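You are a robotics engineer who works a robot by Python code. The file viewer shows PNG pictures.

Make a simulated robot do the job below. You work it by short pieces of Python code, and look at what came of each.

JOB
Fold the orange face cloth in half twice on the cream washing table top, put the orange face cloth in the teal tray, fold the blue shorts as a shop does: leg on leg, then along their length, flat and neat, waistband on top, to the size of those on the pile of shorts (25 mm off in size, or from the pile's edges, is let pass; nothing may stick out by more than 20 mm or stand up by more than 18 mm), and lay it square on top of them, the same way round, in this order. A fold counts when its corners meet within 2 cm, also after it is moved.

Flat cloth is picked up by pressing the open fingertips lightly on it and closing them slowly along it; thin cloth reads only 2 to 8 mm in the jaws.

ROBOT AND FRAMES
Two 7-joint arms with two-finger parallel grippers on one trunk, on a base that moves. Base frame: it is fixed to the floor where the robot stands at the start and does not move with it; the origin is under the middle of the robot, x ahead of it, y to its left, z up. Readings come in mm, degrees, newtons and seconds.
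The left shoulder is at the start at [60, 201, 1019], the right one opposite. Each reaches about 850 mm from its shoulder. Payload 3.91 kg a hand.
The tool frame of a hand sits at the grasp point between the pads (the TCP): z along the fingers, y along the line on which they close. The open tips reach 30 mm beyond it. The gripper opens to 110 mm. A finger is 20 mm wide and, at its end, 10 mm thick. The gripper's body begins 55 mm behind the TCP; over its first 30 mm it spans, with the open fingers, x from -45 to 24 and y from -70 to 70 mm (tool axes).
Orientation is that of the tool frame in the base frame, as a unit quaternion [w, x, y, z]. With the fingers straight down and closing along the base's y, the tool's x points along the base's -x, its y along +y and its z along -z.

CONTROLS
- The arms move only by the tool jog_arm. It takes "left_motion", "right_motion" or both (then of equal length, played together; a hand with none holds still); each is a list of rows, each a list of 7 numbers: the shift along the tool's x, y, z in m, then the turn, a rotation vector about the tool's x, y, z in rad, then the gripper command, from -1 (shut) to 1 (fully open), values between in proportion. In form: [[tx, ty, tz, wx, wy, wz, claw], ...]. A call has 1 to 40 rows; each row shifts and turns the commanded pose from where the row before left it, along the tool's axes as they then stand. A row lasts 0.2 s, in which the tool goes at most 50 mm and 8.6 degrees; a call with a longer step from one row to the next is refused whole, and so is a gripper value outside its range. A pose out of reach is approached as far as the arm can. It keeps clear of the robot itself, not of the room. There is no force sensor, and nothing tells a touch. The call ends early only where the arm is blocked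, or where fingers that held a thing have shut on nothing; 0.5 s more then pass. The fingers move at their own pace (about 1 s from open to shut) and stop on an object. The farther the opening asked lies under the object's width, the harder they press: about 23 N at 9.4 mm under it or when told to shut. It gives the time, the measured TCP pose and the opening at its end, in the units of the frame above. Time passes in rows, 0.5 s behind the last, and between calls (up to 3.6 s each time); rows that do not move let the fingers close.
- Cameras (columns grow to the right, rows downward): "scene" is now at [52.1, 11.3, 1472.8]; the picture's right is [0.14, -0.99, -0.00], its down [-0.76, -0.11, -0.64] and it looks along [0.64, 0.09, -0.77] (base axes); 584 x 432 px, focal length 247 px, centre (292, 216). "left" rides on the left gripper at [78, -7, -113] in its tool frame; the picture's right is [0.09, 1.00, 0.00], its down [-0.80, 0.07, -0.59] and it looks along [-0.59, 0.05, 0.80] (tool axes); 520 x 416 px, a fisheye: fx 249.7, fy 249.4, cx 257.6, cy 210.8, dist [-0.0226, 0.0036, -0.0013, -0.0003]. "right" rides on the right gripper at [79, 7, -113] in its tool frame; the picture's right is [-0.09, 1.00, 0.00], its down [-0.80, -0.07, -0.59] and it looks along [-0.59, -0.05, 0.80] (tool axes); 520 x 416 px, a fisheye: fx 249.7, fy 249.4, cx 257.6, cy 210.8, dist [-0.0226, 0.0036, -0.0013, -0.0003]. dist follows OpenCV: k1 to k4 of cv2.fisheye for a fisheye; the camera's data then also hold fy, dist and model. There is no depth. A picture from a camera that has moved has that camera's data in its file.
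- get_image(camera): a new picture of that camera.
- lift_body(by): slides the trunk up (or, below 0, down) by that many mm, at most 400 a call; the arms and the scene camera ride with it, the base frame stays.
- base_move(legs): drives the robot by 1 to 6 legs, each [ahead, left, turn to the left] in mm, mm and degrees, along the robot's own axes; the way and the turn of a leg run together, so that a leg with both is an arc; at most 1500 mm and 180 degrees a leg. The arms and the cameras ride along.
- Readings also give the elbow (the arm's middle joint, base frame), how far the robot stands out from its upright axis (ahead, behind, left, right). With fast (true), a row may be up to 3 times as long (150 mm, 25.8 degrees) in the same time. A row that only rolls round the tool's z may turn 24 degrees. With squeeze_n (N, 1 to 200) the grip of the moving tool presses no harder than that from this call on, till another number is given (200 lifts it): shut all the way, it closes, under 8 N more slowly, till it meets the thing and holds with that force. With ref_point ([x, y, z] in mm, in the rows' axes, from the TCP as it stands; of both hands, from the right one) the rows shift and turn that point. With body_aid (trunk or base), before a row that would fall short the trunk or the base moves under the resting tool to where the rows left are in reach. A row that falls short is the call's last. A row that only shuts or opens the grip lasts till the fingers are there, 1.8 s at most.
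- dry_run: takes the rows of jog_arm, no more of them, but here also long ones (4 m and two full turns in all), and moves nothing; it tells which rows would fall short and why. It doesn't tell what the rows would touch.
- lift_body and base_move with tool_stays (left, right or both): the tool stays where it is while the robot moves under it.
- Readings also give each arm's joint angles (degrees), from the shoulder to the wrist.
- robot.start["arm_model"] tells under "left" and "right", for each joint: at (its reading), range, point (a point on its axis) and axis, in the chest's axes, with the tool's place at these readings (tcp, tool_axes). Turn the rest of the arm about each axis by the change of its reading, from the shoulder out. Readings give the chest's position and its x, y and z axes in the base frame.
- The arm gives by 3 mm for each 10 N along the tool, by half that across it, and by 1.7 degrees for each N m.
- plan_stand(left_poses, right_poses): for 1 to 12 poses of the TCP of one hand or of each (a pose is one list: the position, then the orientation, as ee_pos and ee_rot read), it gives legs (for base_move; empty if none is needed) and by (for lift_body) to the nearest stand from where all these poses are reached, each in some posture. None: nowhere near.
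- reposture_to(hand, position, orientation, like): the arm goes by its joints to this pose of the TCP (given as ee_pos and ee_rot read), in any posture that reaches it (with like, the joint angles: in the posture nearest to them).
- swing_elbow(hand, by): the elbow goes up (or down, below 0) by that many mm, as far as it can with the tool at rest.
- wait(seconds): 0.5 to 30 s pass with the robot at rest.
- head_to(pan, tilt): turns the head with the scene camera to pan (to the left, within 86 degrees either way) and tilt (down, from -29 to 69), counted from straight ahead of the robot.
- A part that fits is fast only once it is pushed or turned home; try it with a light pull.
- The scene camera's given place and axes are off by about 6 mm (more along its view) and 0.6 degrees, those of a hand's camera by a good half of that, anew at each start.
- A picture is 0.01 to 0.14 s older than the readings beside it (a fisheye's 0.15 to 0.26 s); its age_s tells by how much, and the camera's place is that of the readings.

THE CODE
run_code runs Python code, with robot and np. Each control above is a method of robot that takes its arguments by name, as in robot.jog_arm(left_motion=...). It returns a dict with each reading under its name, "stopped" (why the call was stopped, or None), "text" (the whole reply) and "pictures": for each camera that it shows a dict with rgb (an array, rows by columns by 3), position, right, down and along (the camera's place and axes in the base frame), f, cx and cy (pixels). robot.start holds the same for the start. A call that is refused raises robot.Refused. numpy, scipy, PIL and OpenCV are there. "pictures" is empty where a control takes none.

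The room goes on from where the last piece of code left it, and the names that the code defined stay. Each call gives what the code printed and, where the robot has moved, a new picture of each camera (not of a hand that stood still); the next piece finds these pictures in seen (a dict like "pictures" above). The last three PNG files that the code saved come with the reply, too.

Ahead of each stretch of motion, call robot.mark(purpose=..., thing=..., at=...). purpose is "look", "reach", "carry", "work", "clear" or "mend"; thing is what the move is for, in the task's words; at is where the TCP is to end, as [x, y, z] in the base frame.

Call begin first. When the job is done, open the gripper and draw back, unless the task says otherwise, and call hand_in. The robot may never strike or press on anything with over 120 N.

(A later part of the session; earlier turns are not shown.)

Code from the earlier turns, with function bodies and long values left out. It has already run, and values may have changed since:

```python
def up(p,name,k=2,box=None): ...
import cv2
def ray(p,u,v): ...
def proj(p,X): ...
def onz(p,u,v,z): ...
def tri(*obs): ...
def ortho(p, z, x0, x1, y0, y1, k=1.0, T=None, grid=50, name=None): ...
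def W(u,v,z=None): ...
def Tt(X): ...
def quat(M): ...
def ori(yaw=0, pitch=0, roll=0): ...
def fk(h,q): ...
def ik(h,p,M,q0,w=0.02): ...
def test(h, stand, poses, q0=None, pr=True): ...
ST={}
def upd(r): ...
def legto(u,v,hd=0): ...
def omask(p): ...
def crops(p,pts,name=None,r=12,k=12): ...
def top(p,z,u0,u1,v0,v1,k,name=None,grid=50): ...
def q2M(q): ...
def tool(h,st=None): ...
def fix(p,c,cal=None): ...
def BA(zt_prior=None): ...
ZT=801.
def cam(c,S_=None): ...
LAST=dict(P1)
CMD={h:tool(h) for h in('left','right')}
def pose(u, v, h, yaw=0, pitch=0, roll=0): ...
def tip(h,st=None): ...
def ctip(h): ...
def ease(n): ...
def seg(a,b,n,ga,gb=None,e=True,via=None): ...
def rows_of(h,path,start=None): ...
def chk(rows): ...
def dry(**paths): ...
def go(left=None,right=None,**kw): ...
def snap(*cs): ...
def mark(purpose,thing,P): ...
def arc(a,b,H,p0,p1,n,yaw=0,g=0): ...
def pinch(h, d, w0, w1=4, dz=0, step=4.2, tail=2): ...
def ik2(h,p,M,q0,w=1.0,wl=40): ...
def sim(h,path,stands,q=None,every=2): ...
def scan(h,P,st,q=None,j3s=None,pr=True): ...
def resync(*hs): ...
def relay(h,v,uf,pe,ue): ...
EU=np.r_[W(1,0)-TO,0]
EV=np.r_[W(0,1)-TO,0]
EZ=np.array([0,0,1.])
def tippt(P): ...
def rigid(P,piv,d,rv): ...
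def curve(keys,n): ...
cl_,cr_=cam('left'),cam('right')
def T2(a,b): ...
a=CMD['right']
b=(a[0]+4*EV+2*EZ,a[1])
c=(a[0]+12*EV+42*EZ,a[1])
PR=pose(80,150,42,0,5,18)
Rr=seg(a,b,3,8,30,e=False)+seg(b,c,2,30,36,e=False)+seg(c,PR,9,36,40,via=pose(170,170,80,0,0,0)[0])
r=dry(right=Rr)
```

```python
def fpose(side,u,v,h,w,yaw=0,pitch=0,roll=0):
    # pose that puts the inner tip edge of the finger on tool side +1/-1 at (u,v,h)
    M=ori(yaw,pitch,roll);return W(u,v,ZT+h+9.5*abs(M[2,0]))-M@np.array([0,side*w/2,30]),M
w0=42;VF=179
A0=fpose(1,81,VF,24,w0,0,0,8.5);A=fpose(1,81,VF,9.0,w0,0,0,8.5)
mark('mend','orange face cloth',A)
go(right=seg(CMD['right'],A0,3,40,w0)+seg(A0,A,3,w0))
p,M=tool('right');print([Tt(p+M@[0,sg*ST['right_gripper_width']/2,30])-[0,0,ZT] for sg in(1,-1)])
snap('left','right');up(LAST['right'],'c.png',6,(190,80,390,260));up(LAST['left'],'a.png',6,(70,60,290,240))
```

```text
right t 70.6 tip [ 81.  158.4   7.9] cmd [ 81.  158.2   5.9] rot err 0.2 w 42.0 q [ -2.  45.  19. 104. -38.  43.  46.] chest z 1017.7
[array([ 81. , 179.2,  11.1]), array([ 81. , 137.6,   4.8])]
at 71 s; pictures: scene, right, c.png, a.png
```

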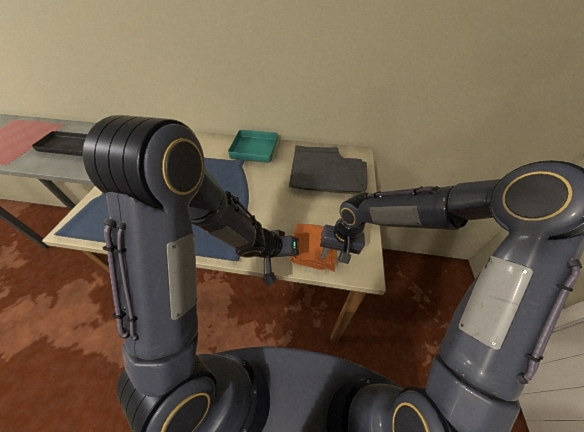

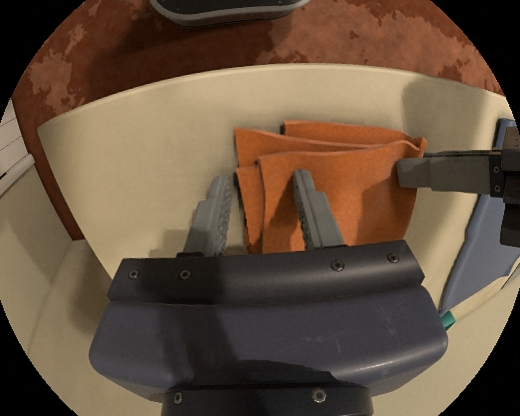

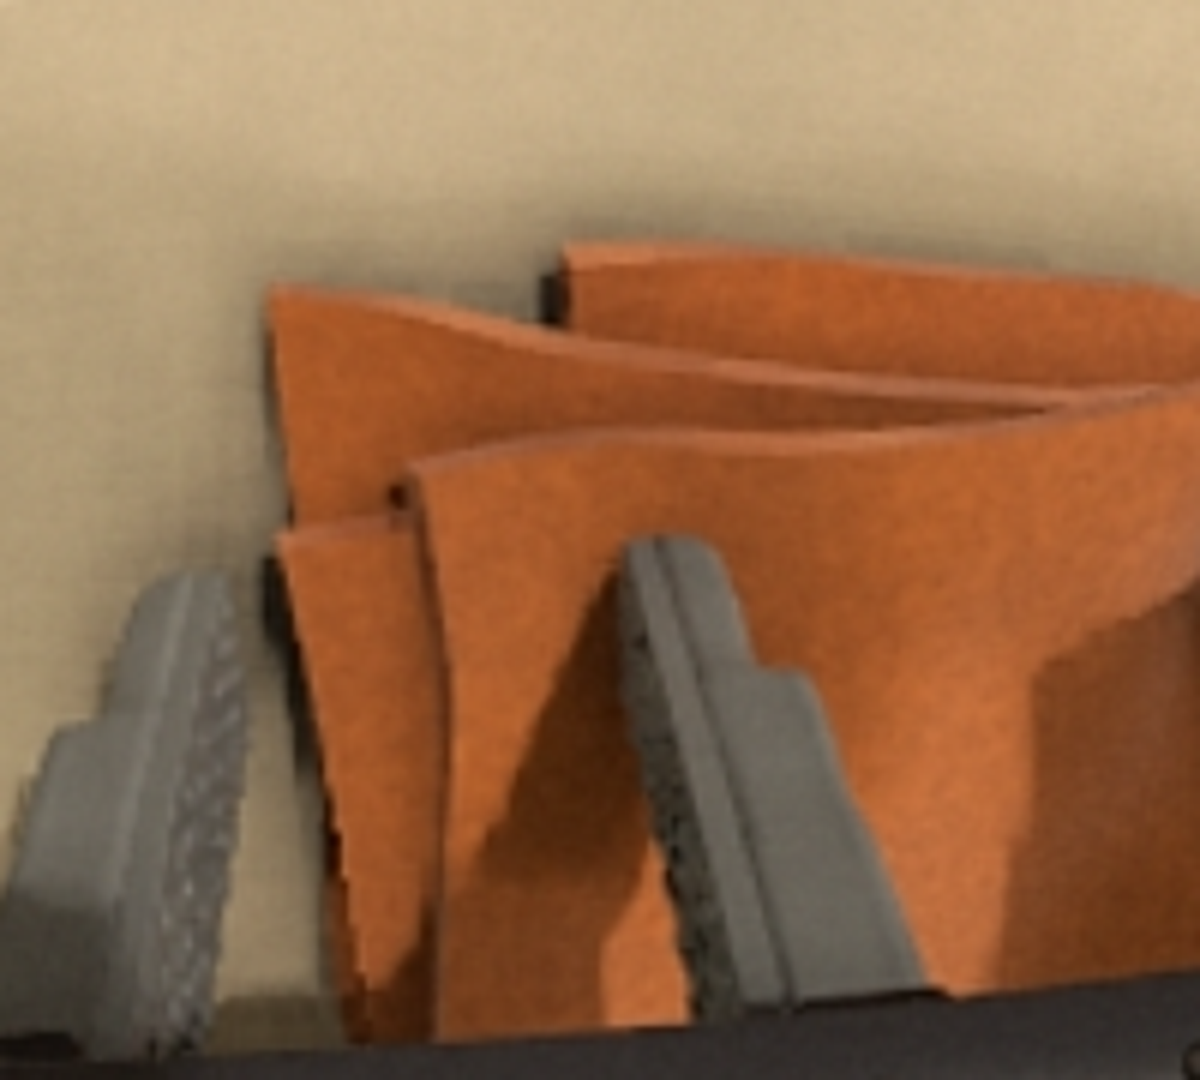

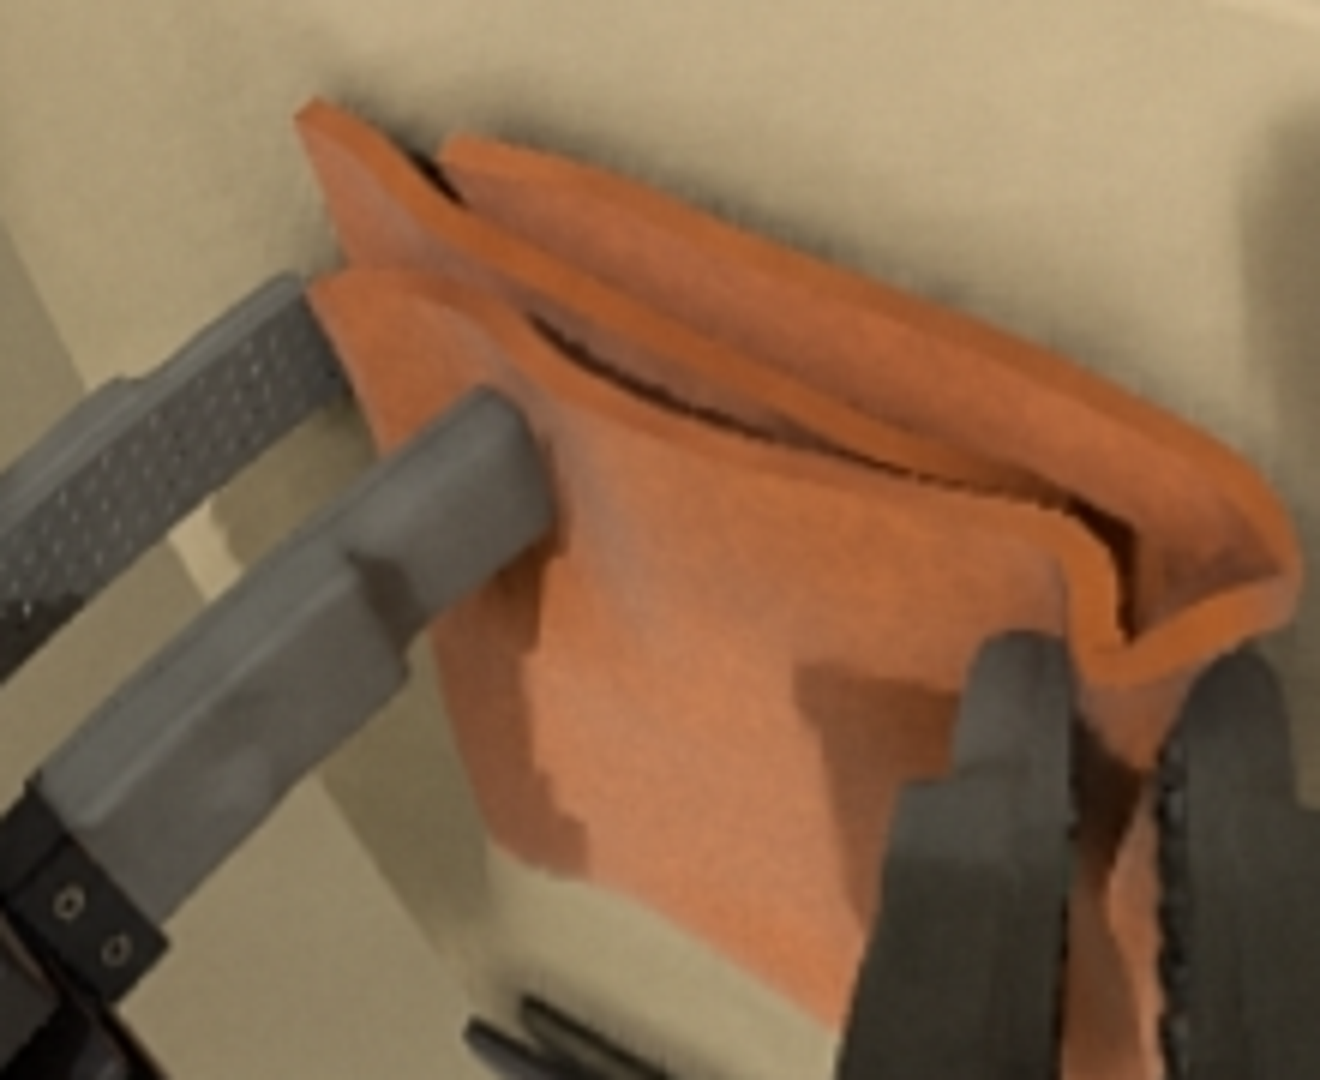

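```python
ws=[42,38,34,30,26,22,18,14,10,8,8,8];gs=[38,34,30,26,22,18,14,10,0,0,0,0]
ro=[9.3,10.3,11.3,12,13,13.5,14,14,14,14,14,14]
Rr=[(*fpose(1,81,VF,9.0,w,0,0,r_),g) for w,g,r_ in zip(ws,gs,ro)]
go(right=Rr[:11])
snap('left','right');up(LAST['right'],'c.png',6,(190,80,390,260));up(LAST['left'],'a.png',6,(70,60,290,240))
```

```text
right t 72.9 tip [ 80.9 174.1   9.8] cmd [ 81.  175.1   8. ] rot err 0.2 w 7.5 q [  1.  46.  22. 104. -35.  40.  44.] chest z 1017.6
at 73 s; pictures: scene, right, c.png, a.png
```

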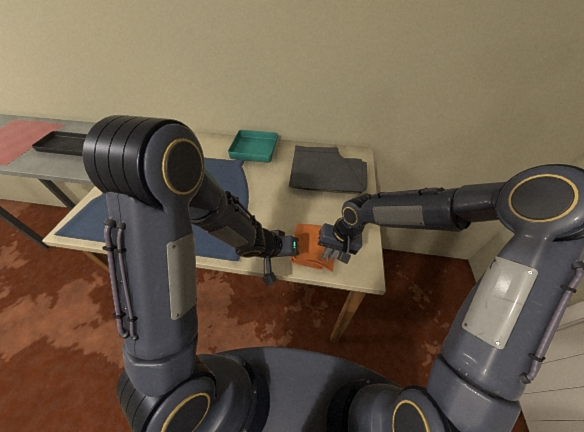

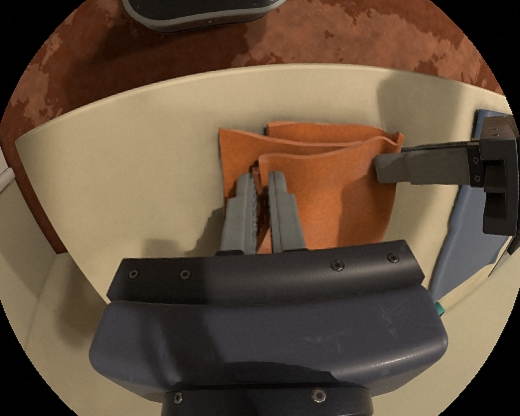

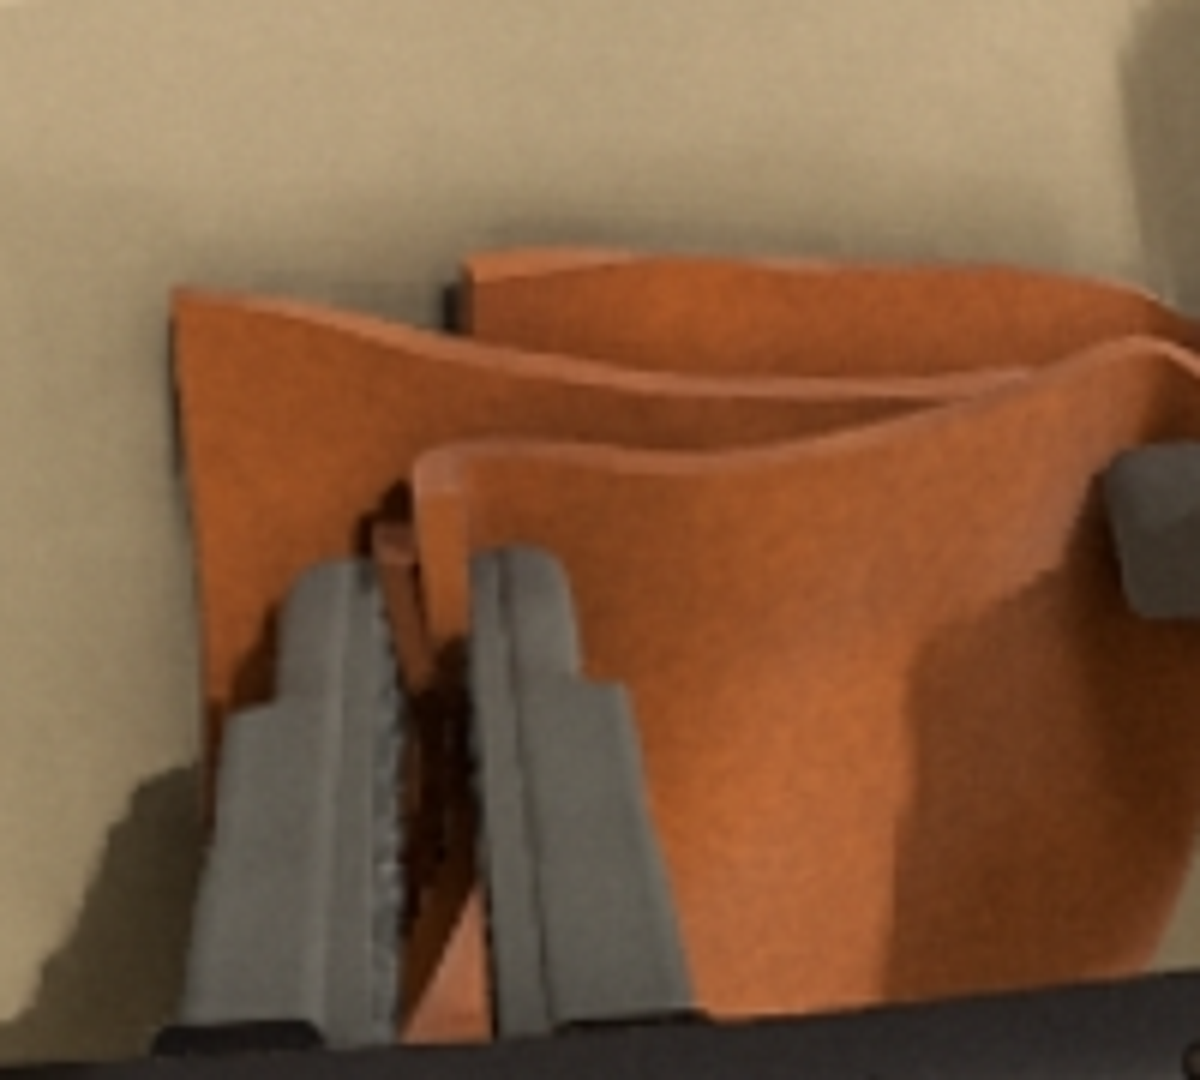

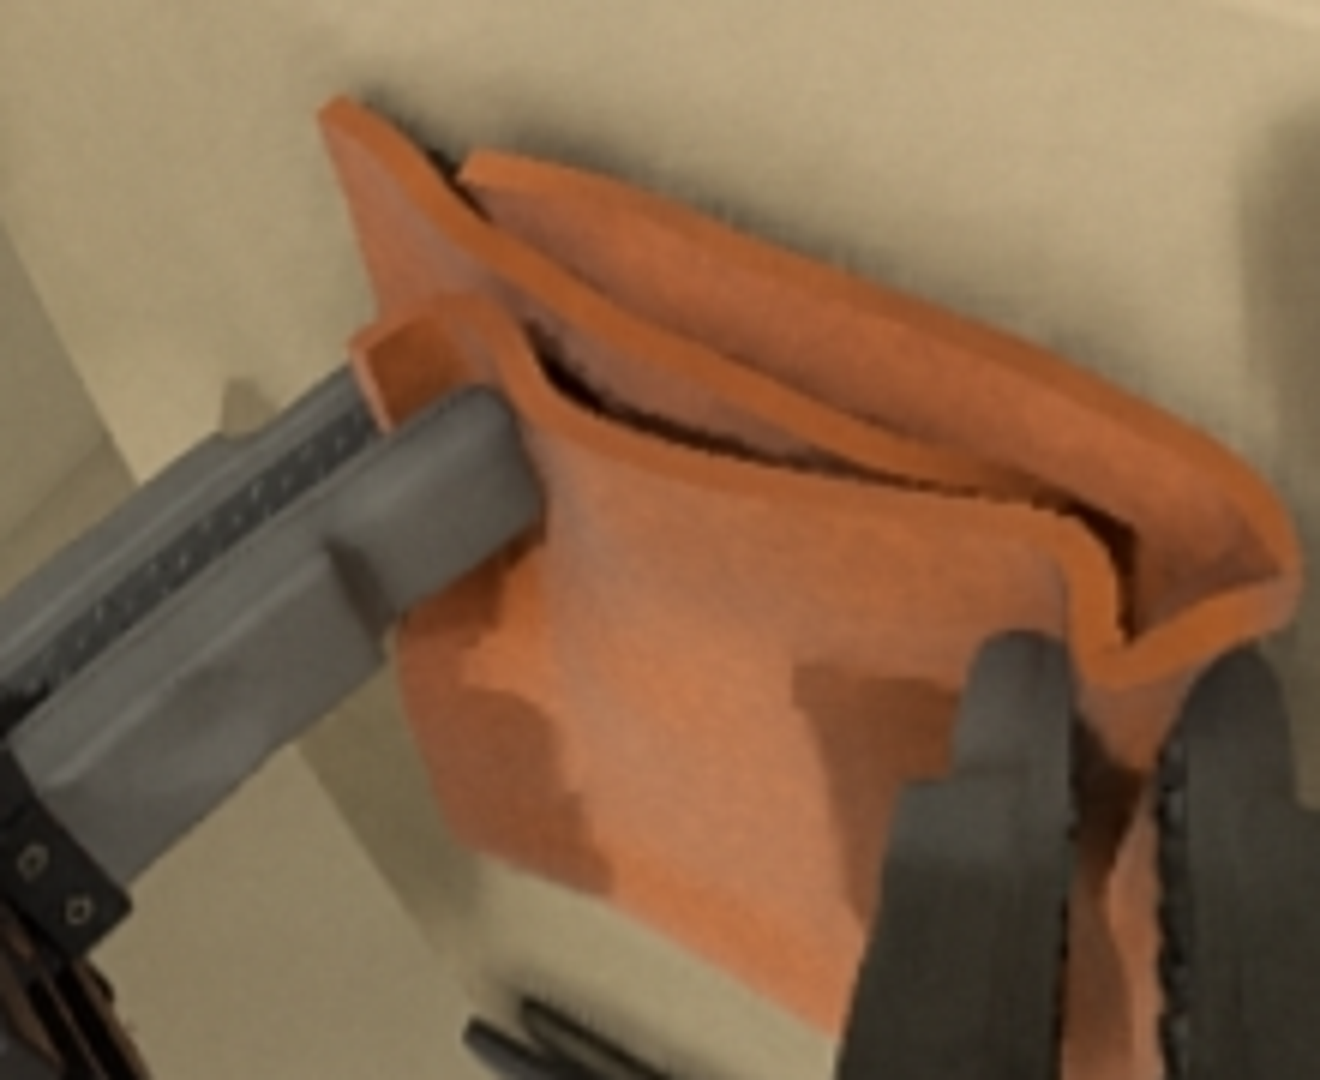

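```python
a=CMD['right'];b=(a[0]+22*EZ+1*EV,a[1]);c=(a[0]+18*EZ-23*EU+0*EV,a[1]);d=(a[0]+7*EZ-23*EU-1*EV,a[1])
mark('mend','orange face cloth',d)
go(right=seg(a,b,2,0,e=False)+seg(b,c,3,0,e=False)+seg(c,d,2,0,e=False))
snap();up(LAST['right'],'c.png',6,(190,80,390,260));up(LAST['left'],'a.png',6,(70,60,290,240));top(cam('right'),ZT+4,0,200,80,320,4,'b.png',grid=20);
```

```text
right t 74.7 tip [ 58.  174.2  15.8] cmd [ 58.  174.1  15. ] rot err 0.2 w 7.2 q [ -0.  42.  21. 108. -34.  38.  45.] chest z 1017.7
at 75 s; pictures: scene, right, c.png, a.png, b.png
```

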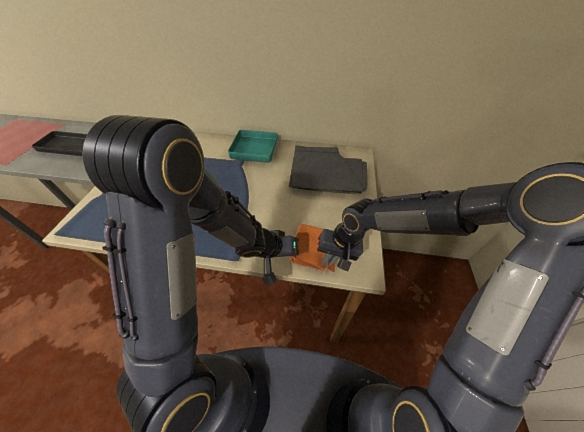

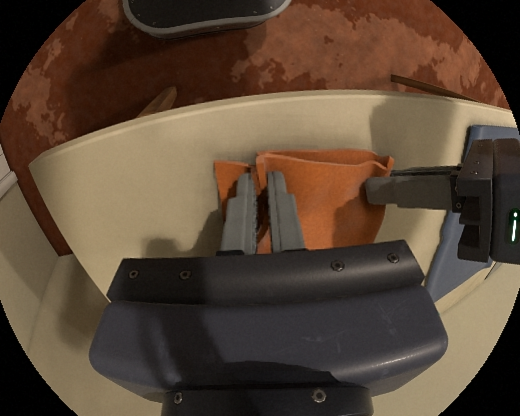

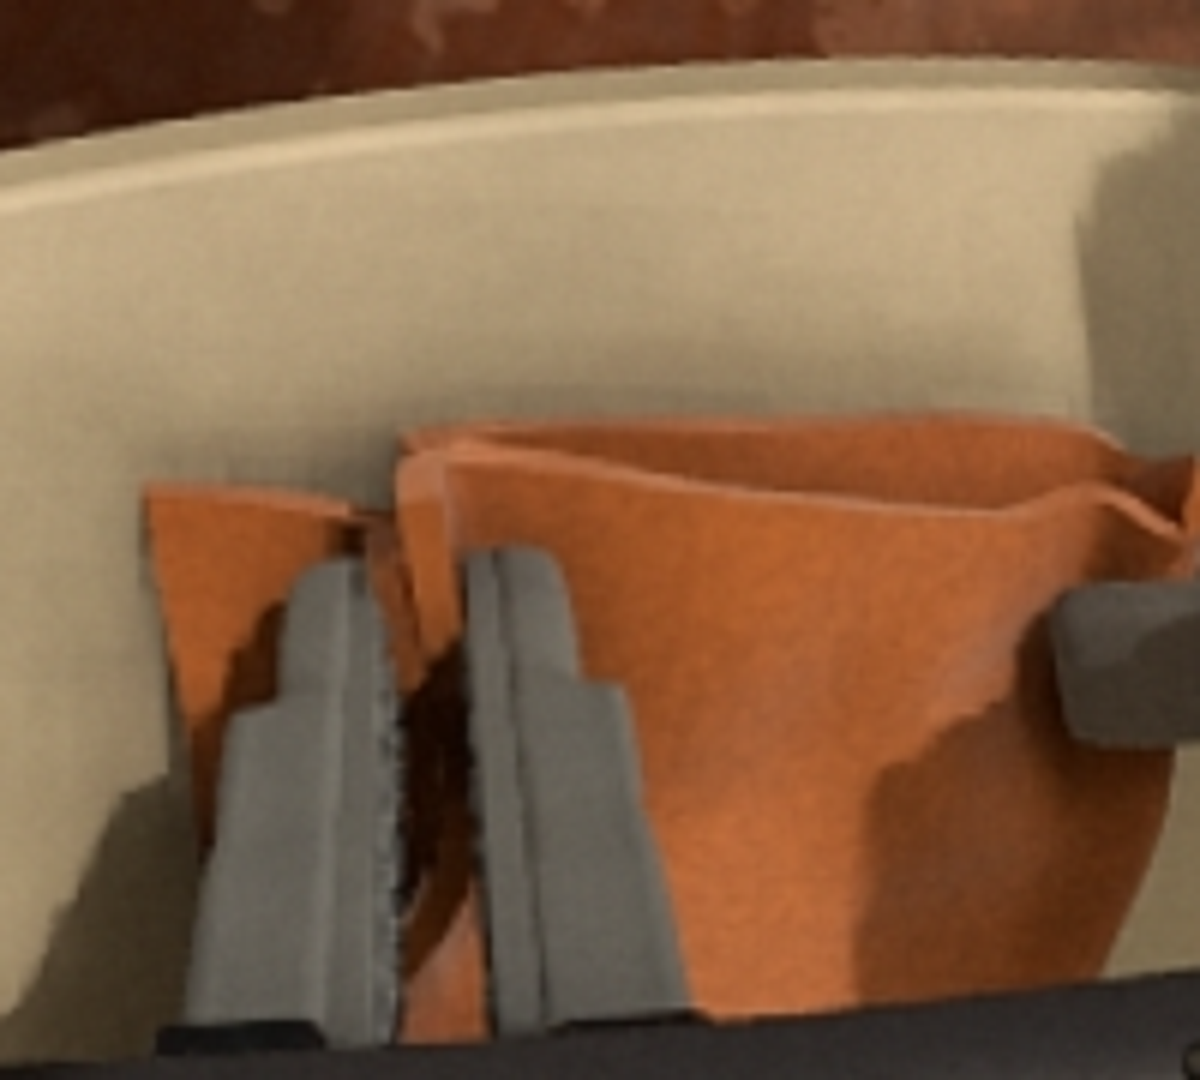

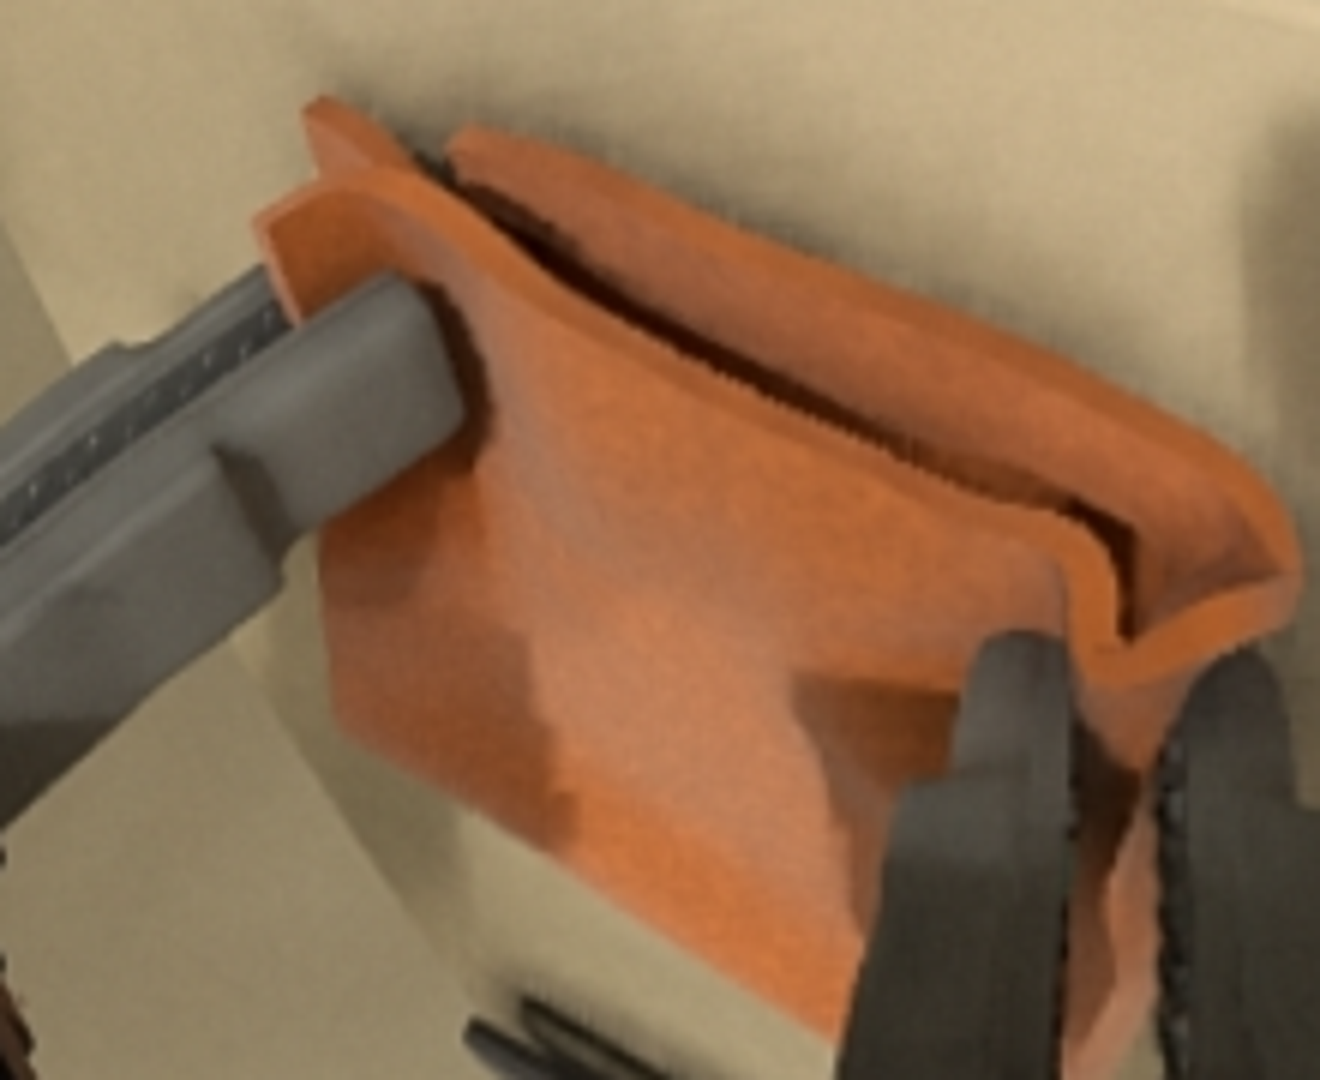

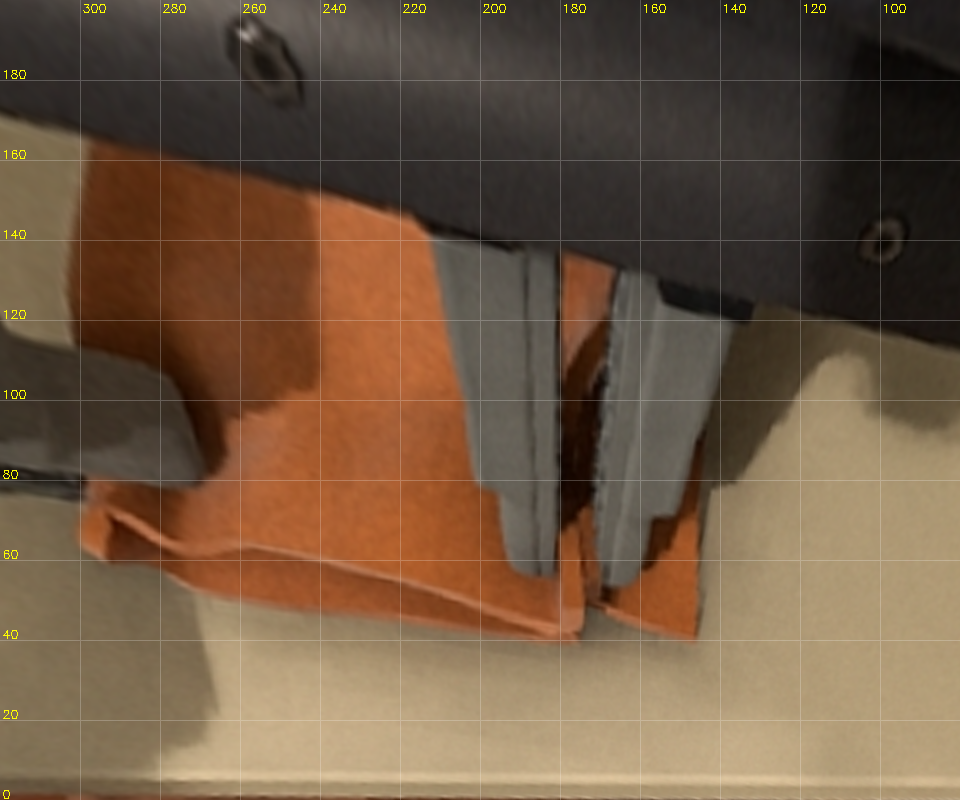

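```python
A=fpose(1,62,178,10,8,0,0,14)
ws=[8,12,17,22,27,32,37,42];gs=[12,17,22,27,32,37,42,42];ro=[14,14,13.5,13,12,11,10,9]
Rr=seg(CMD['right'],A,2,0,e=False)+[(*fpose(1,62,178,10,w,0,0,r_),g) for w,g,r_ in zip(ws,gs,ro)]
B=pose(38,226,26,0,-8,30)
Rr+=seg(Rr[-1][:2],B,8,42,10,via=Rr[-1][0]+[0,0,60])
r=dry(right=Rr)
if 'every row' in r['text']:
    mark('mend','orange face cloth',B);go(right=Rr)
    snap();up(LAST['right'],'c.png',6,(150,80,350,260));up(LAST['left'],'a.png',6,(70,60,290,240));top(cam('right'),ZT+4,0,200,80,320,4,'b.png',grid=20);
```

```text
every row is in reach
right t 83.7 tip [ 38.1 225.5  26.7] cmd [ 38. 226.  26.] rot err 0.4 w 10.0 q [ 10.  48.  33. 108. -21.  36.  36.] chest z 1018.2
at 84 s; pictures: scene, right, c.png, a.png, b.png
```

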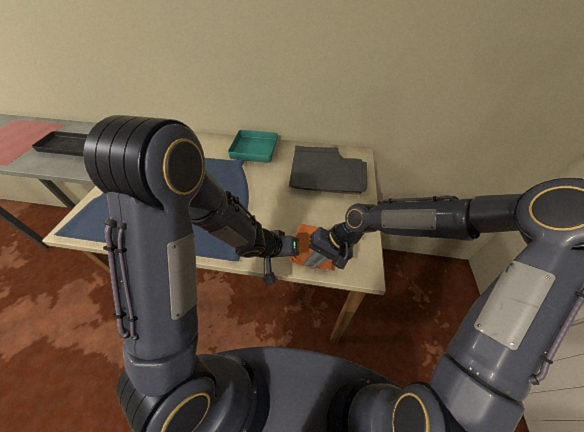

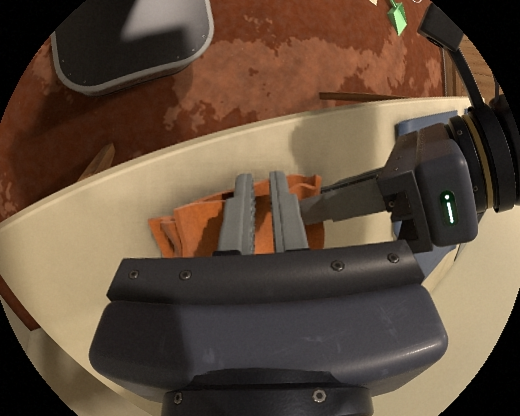

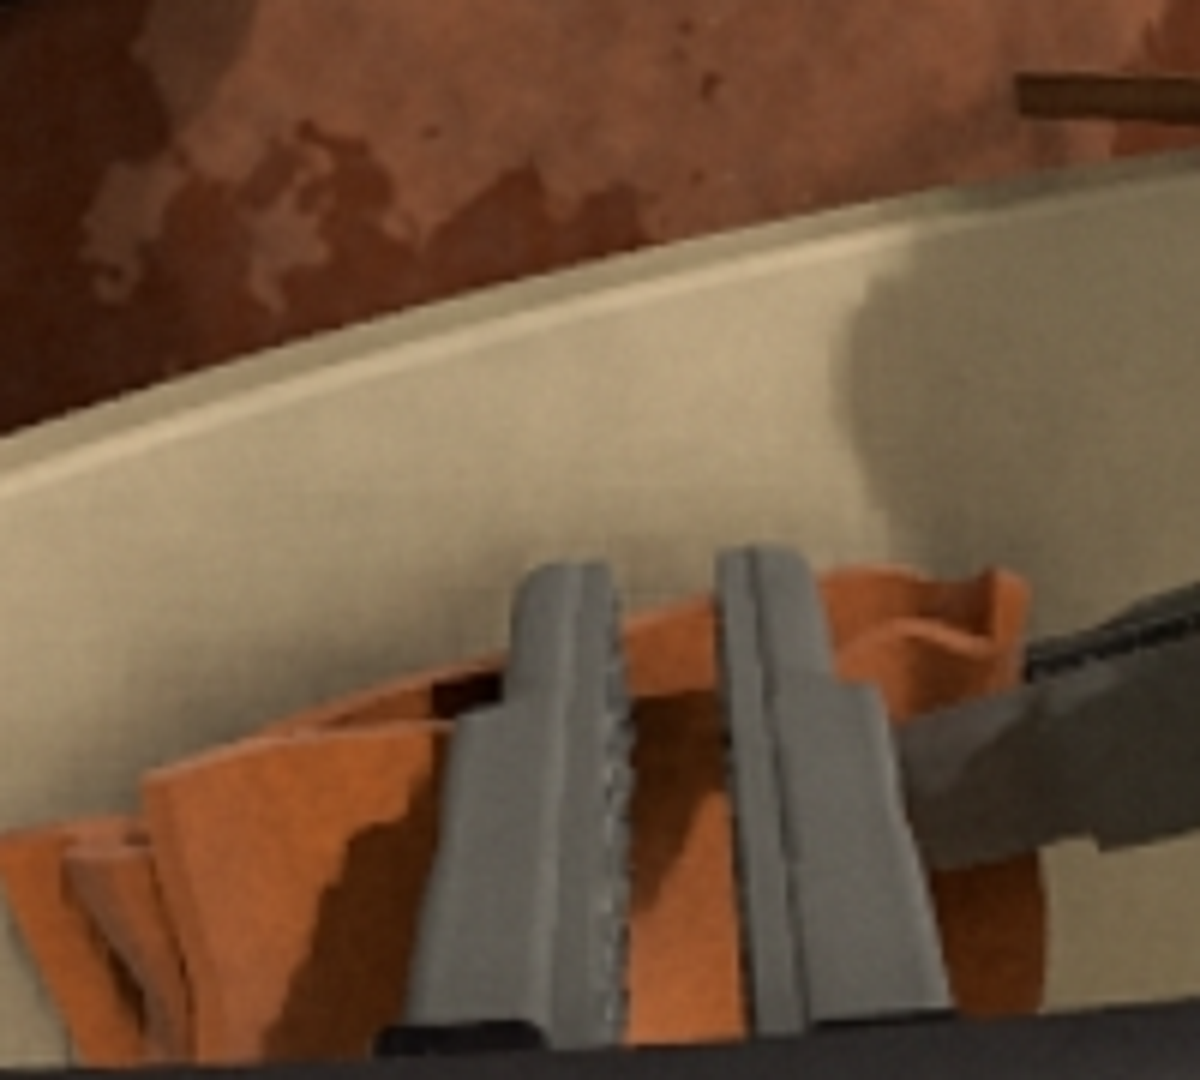

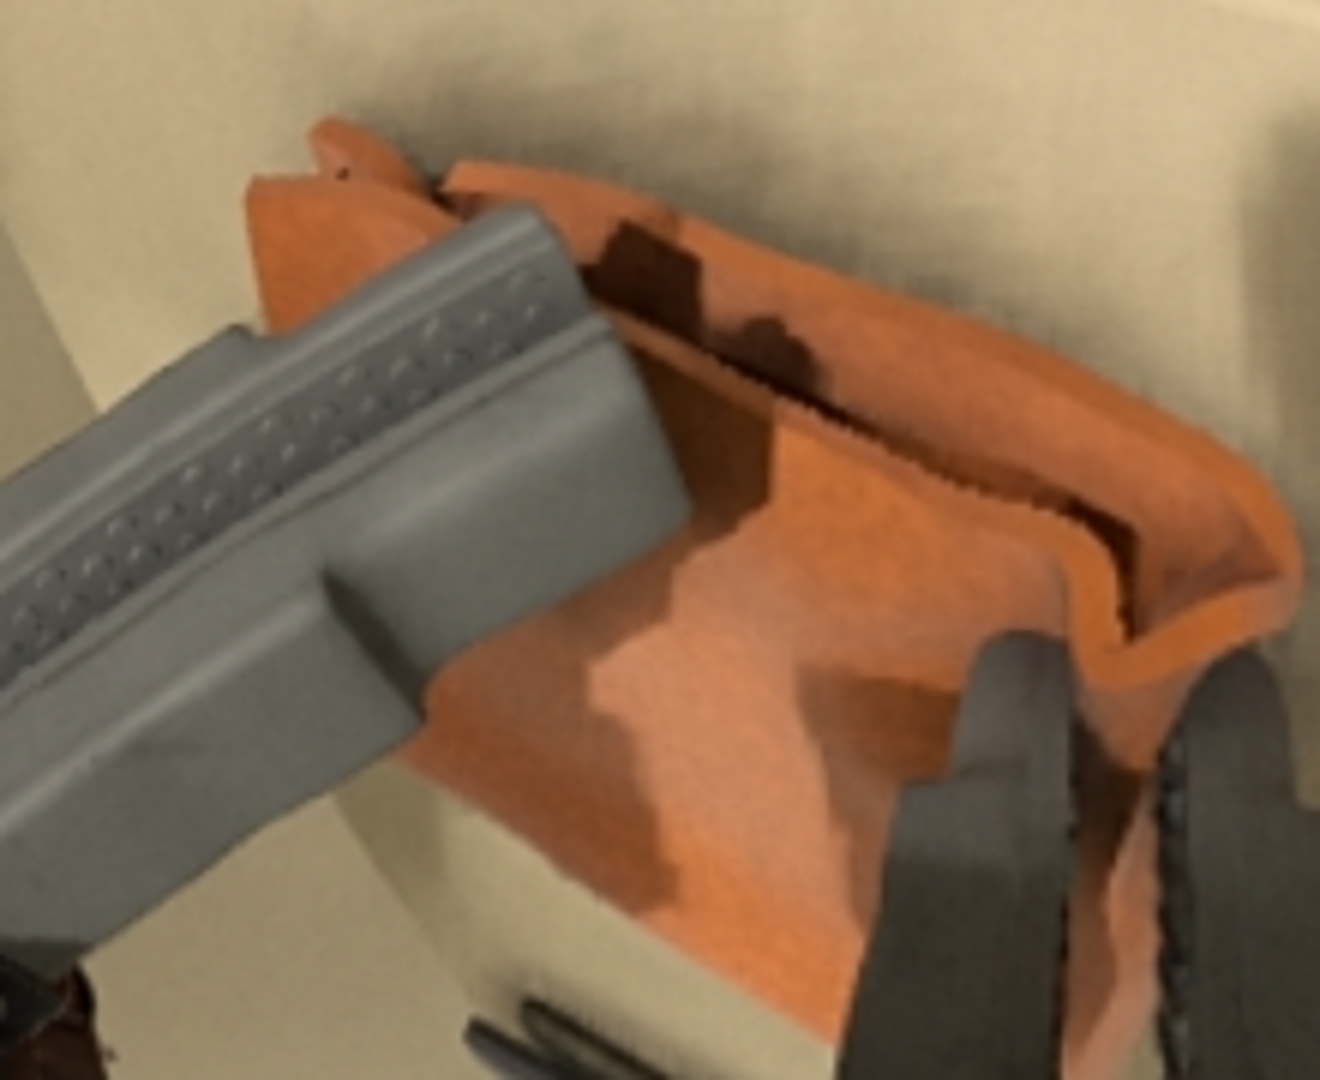

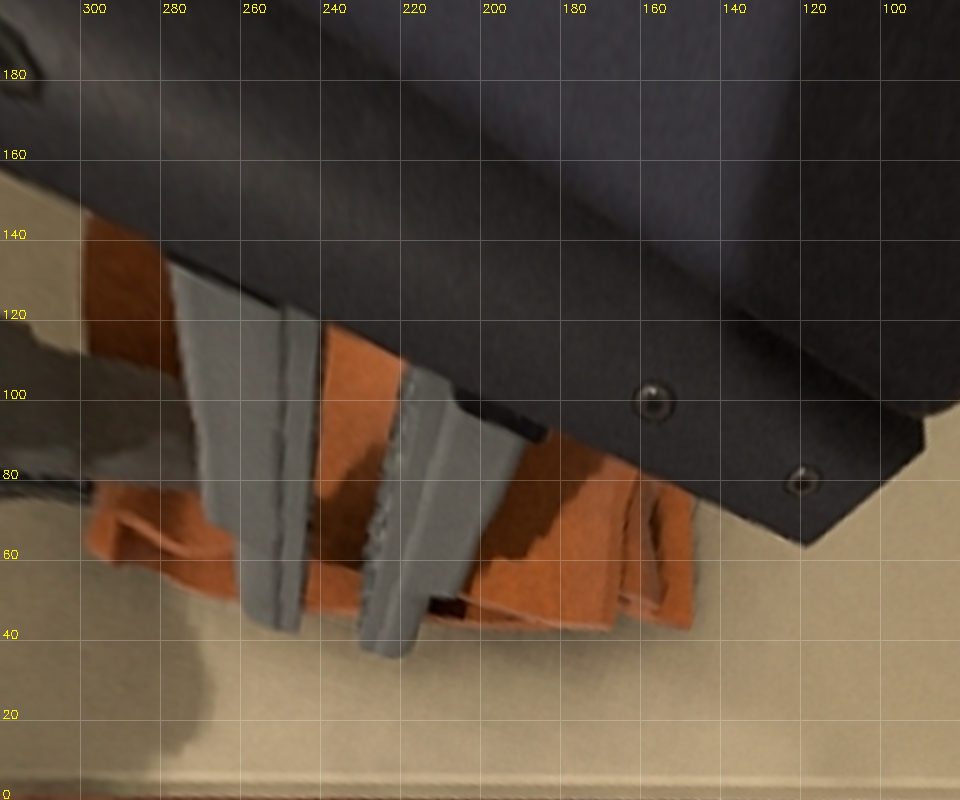

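```python
A0=pose(42.5,235,14,0,-8,30);A=pose(42.5,235,5.5,0,-8,30);B=pose(39,214,5.5,0,-8,30)
Rr=seg(CMD['right'],A0,2,10,e=False)+seg(A0,A,2,10)+seg(A,B,6,10)
r=dry(right=Rr)
if 'every row' in r['text']:
    mark('mend','orange face cloth',B);go(right=Rr)
    snap();up(LAST['right'],'c.png',6,(150,80,350,260));up(LAST['left'],'a.png',6,(70,60,290,240));top(cam('right'),ZT+4,0,200,80,320,4,'b.png',grid=20);
```

```text
every row is in reach
right t 86.1 tip [ 40.2 215.4   8.5] cmd [ 39.  214.    5.5] rot err 0.4 w 8.5 q [ 12.  49.  32. 108. -22.  34.  33.] chest z 1018.2
at 86 s; pictures: scene, right, c.png, a.png, b.png
```

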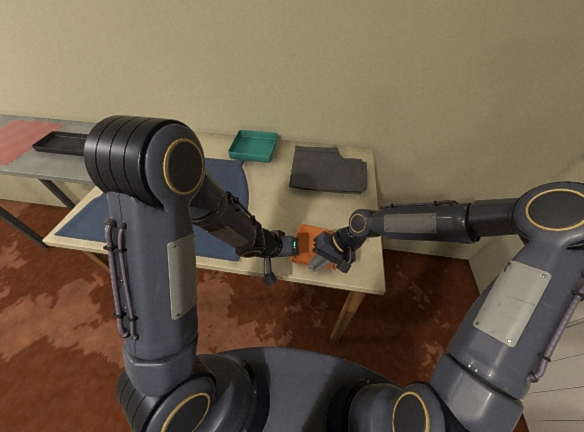

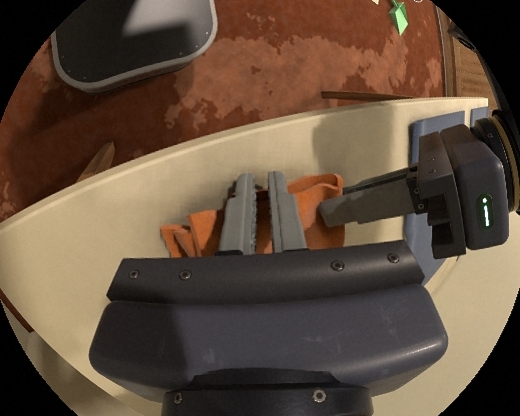

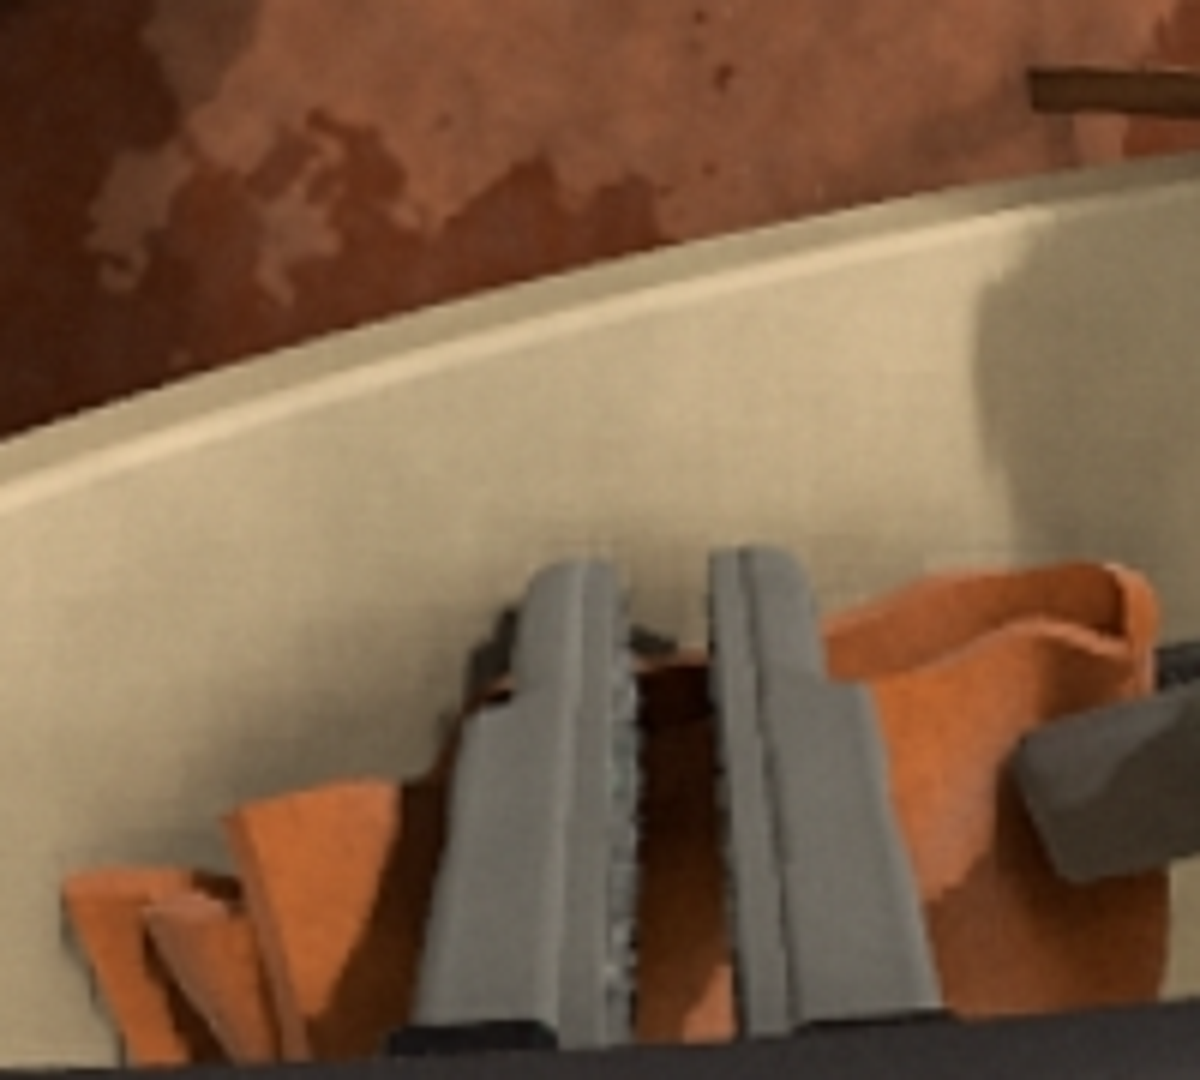

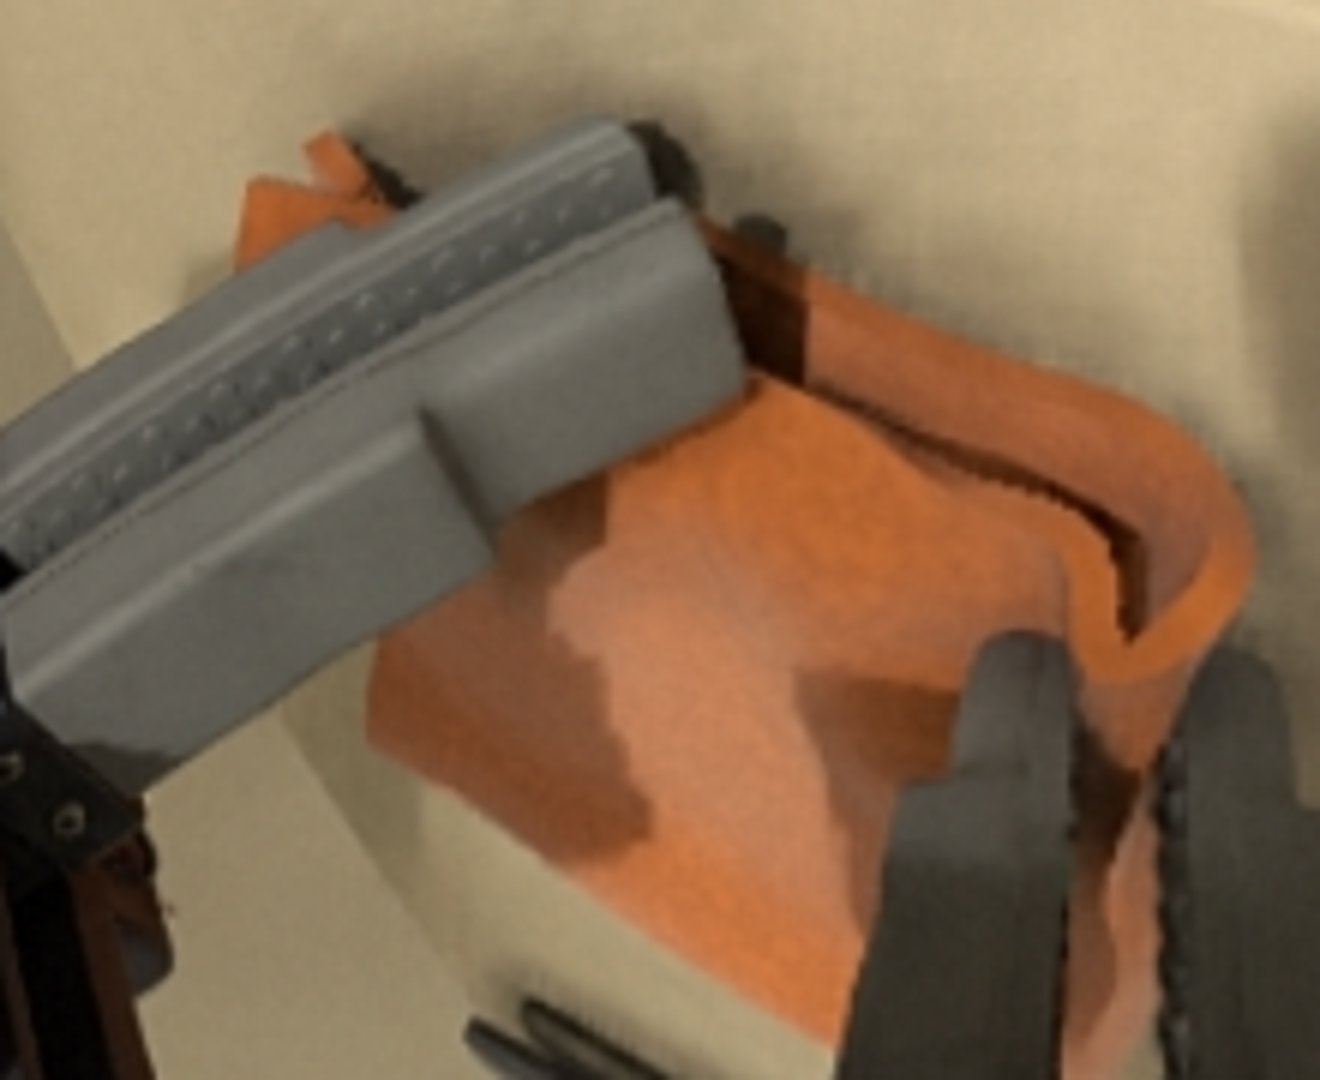

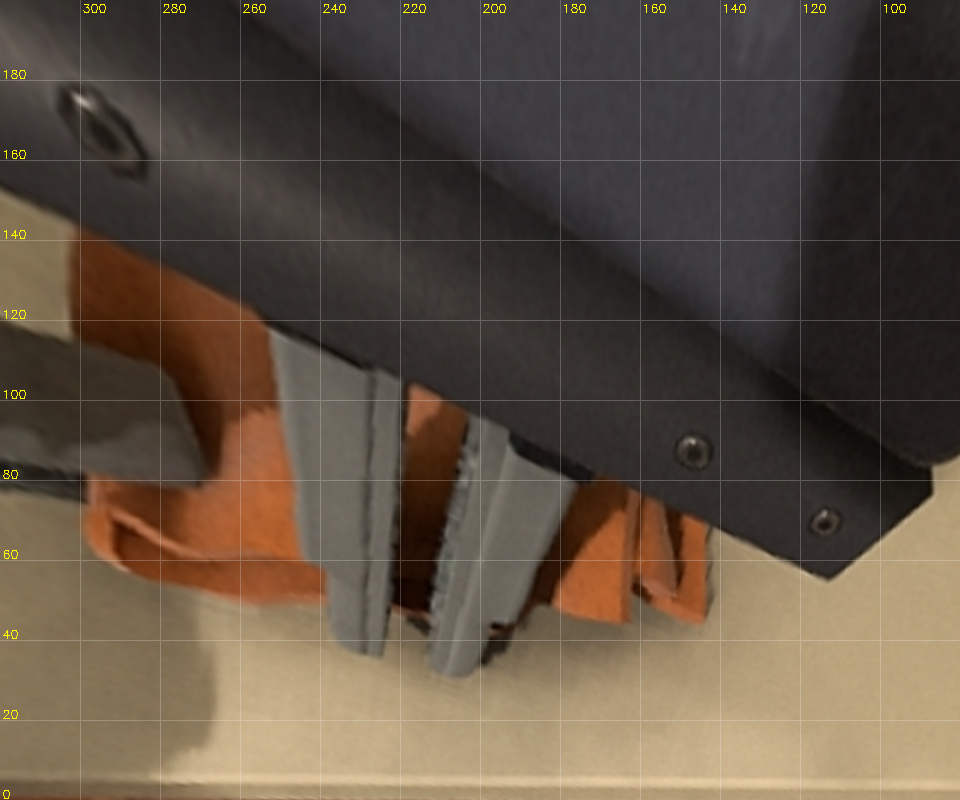

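```python
a=CMD['left'];b=(a[0]+4*EV+2*EZ,a[1]);c=(a[0]+22*EV+34*EZ-14*EU,a[1])
L=seg(a,b,3,8,30,e=False)+seg(b,c,4,30,44)
B=pose(85,140,55,0,0,15)
Rr=seg(CMD['right'],B,7,10,44,via=CMD['right'][0]+[0,0,60])
r=dry(left=L,right=Rr)
if 'every row' in r['text']:
    mark('clear','orange face cloth',B);go(left=L,right=Rr)
    snap();up(LAST['right'],'c.png',6,(200,70,400,250));up(LAST['left'],'a.png',6,(90,60,310,240));top(cam('right'),ZT+4,0,220,80,320,4,'b.png',grid=20);
```

```text
every row is in reach
left t 88.1 tip [ 66.  293.7  45.8] cmd [ 66.  293.5  45.5] rot err 0.3 w 44.2 q [-19.  28. -14. 129. -82.  -9.  91.] chest z 1018.7
right t 88.1 tip [ 85.6 139.5  55.6] cmd [ 85. 140.  55.] rot err 0.1 w 44.5 q [  8.  38.  26. 104. -30.  46.  36.] chest z 1018.7
at 88 s; pictures: scene, right, left, c.png, a.png, b.png
```

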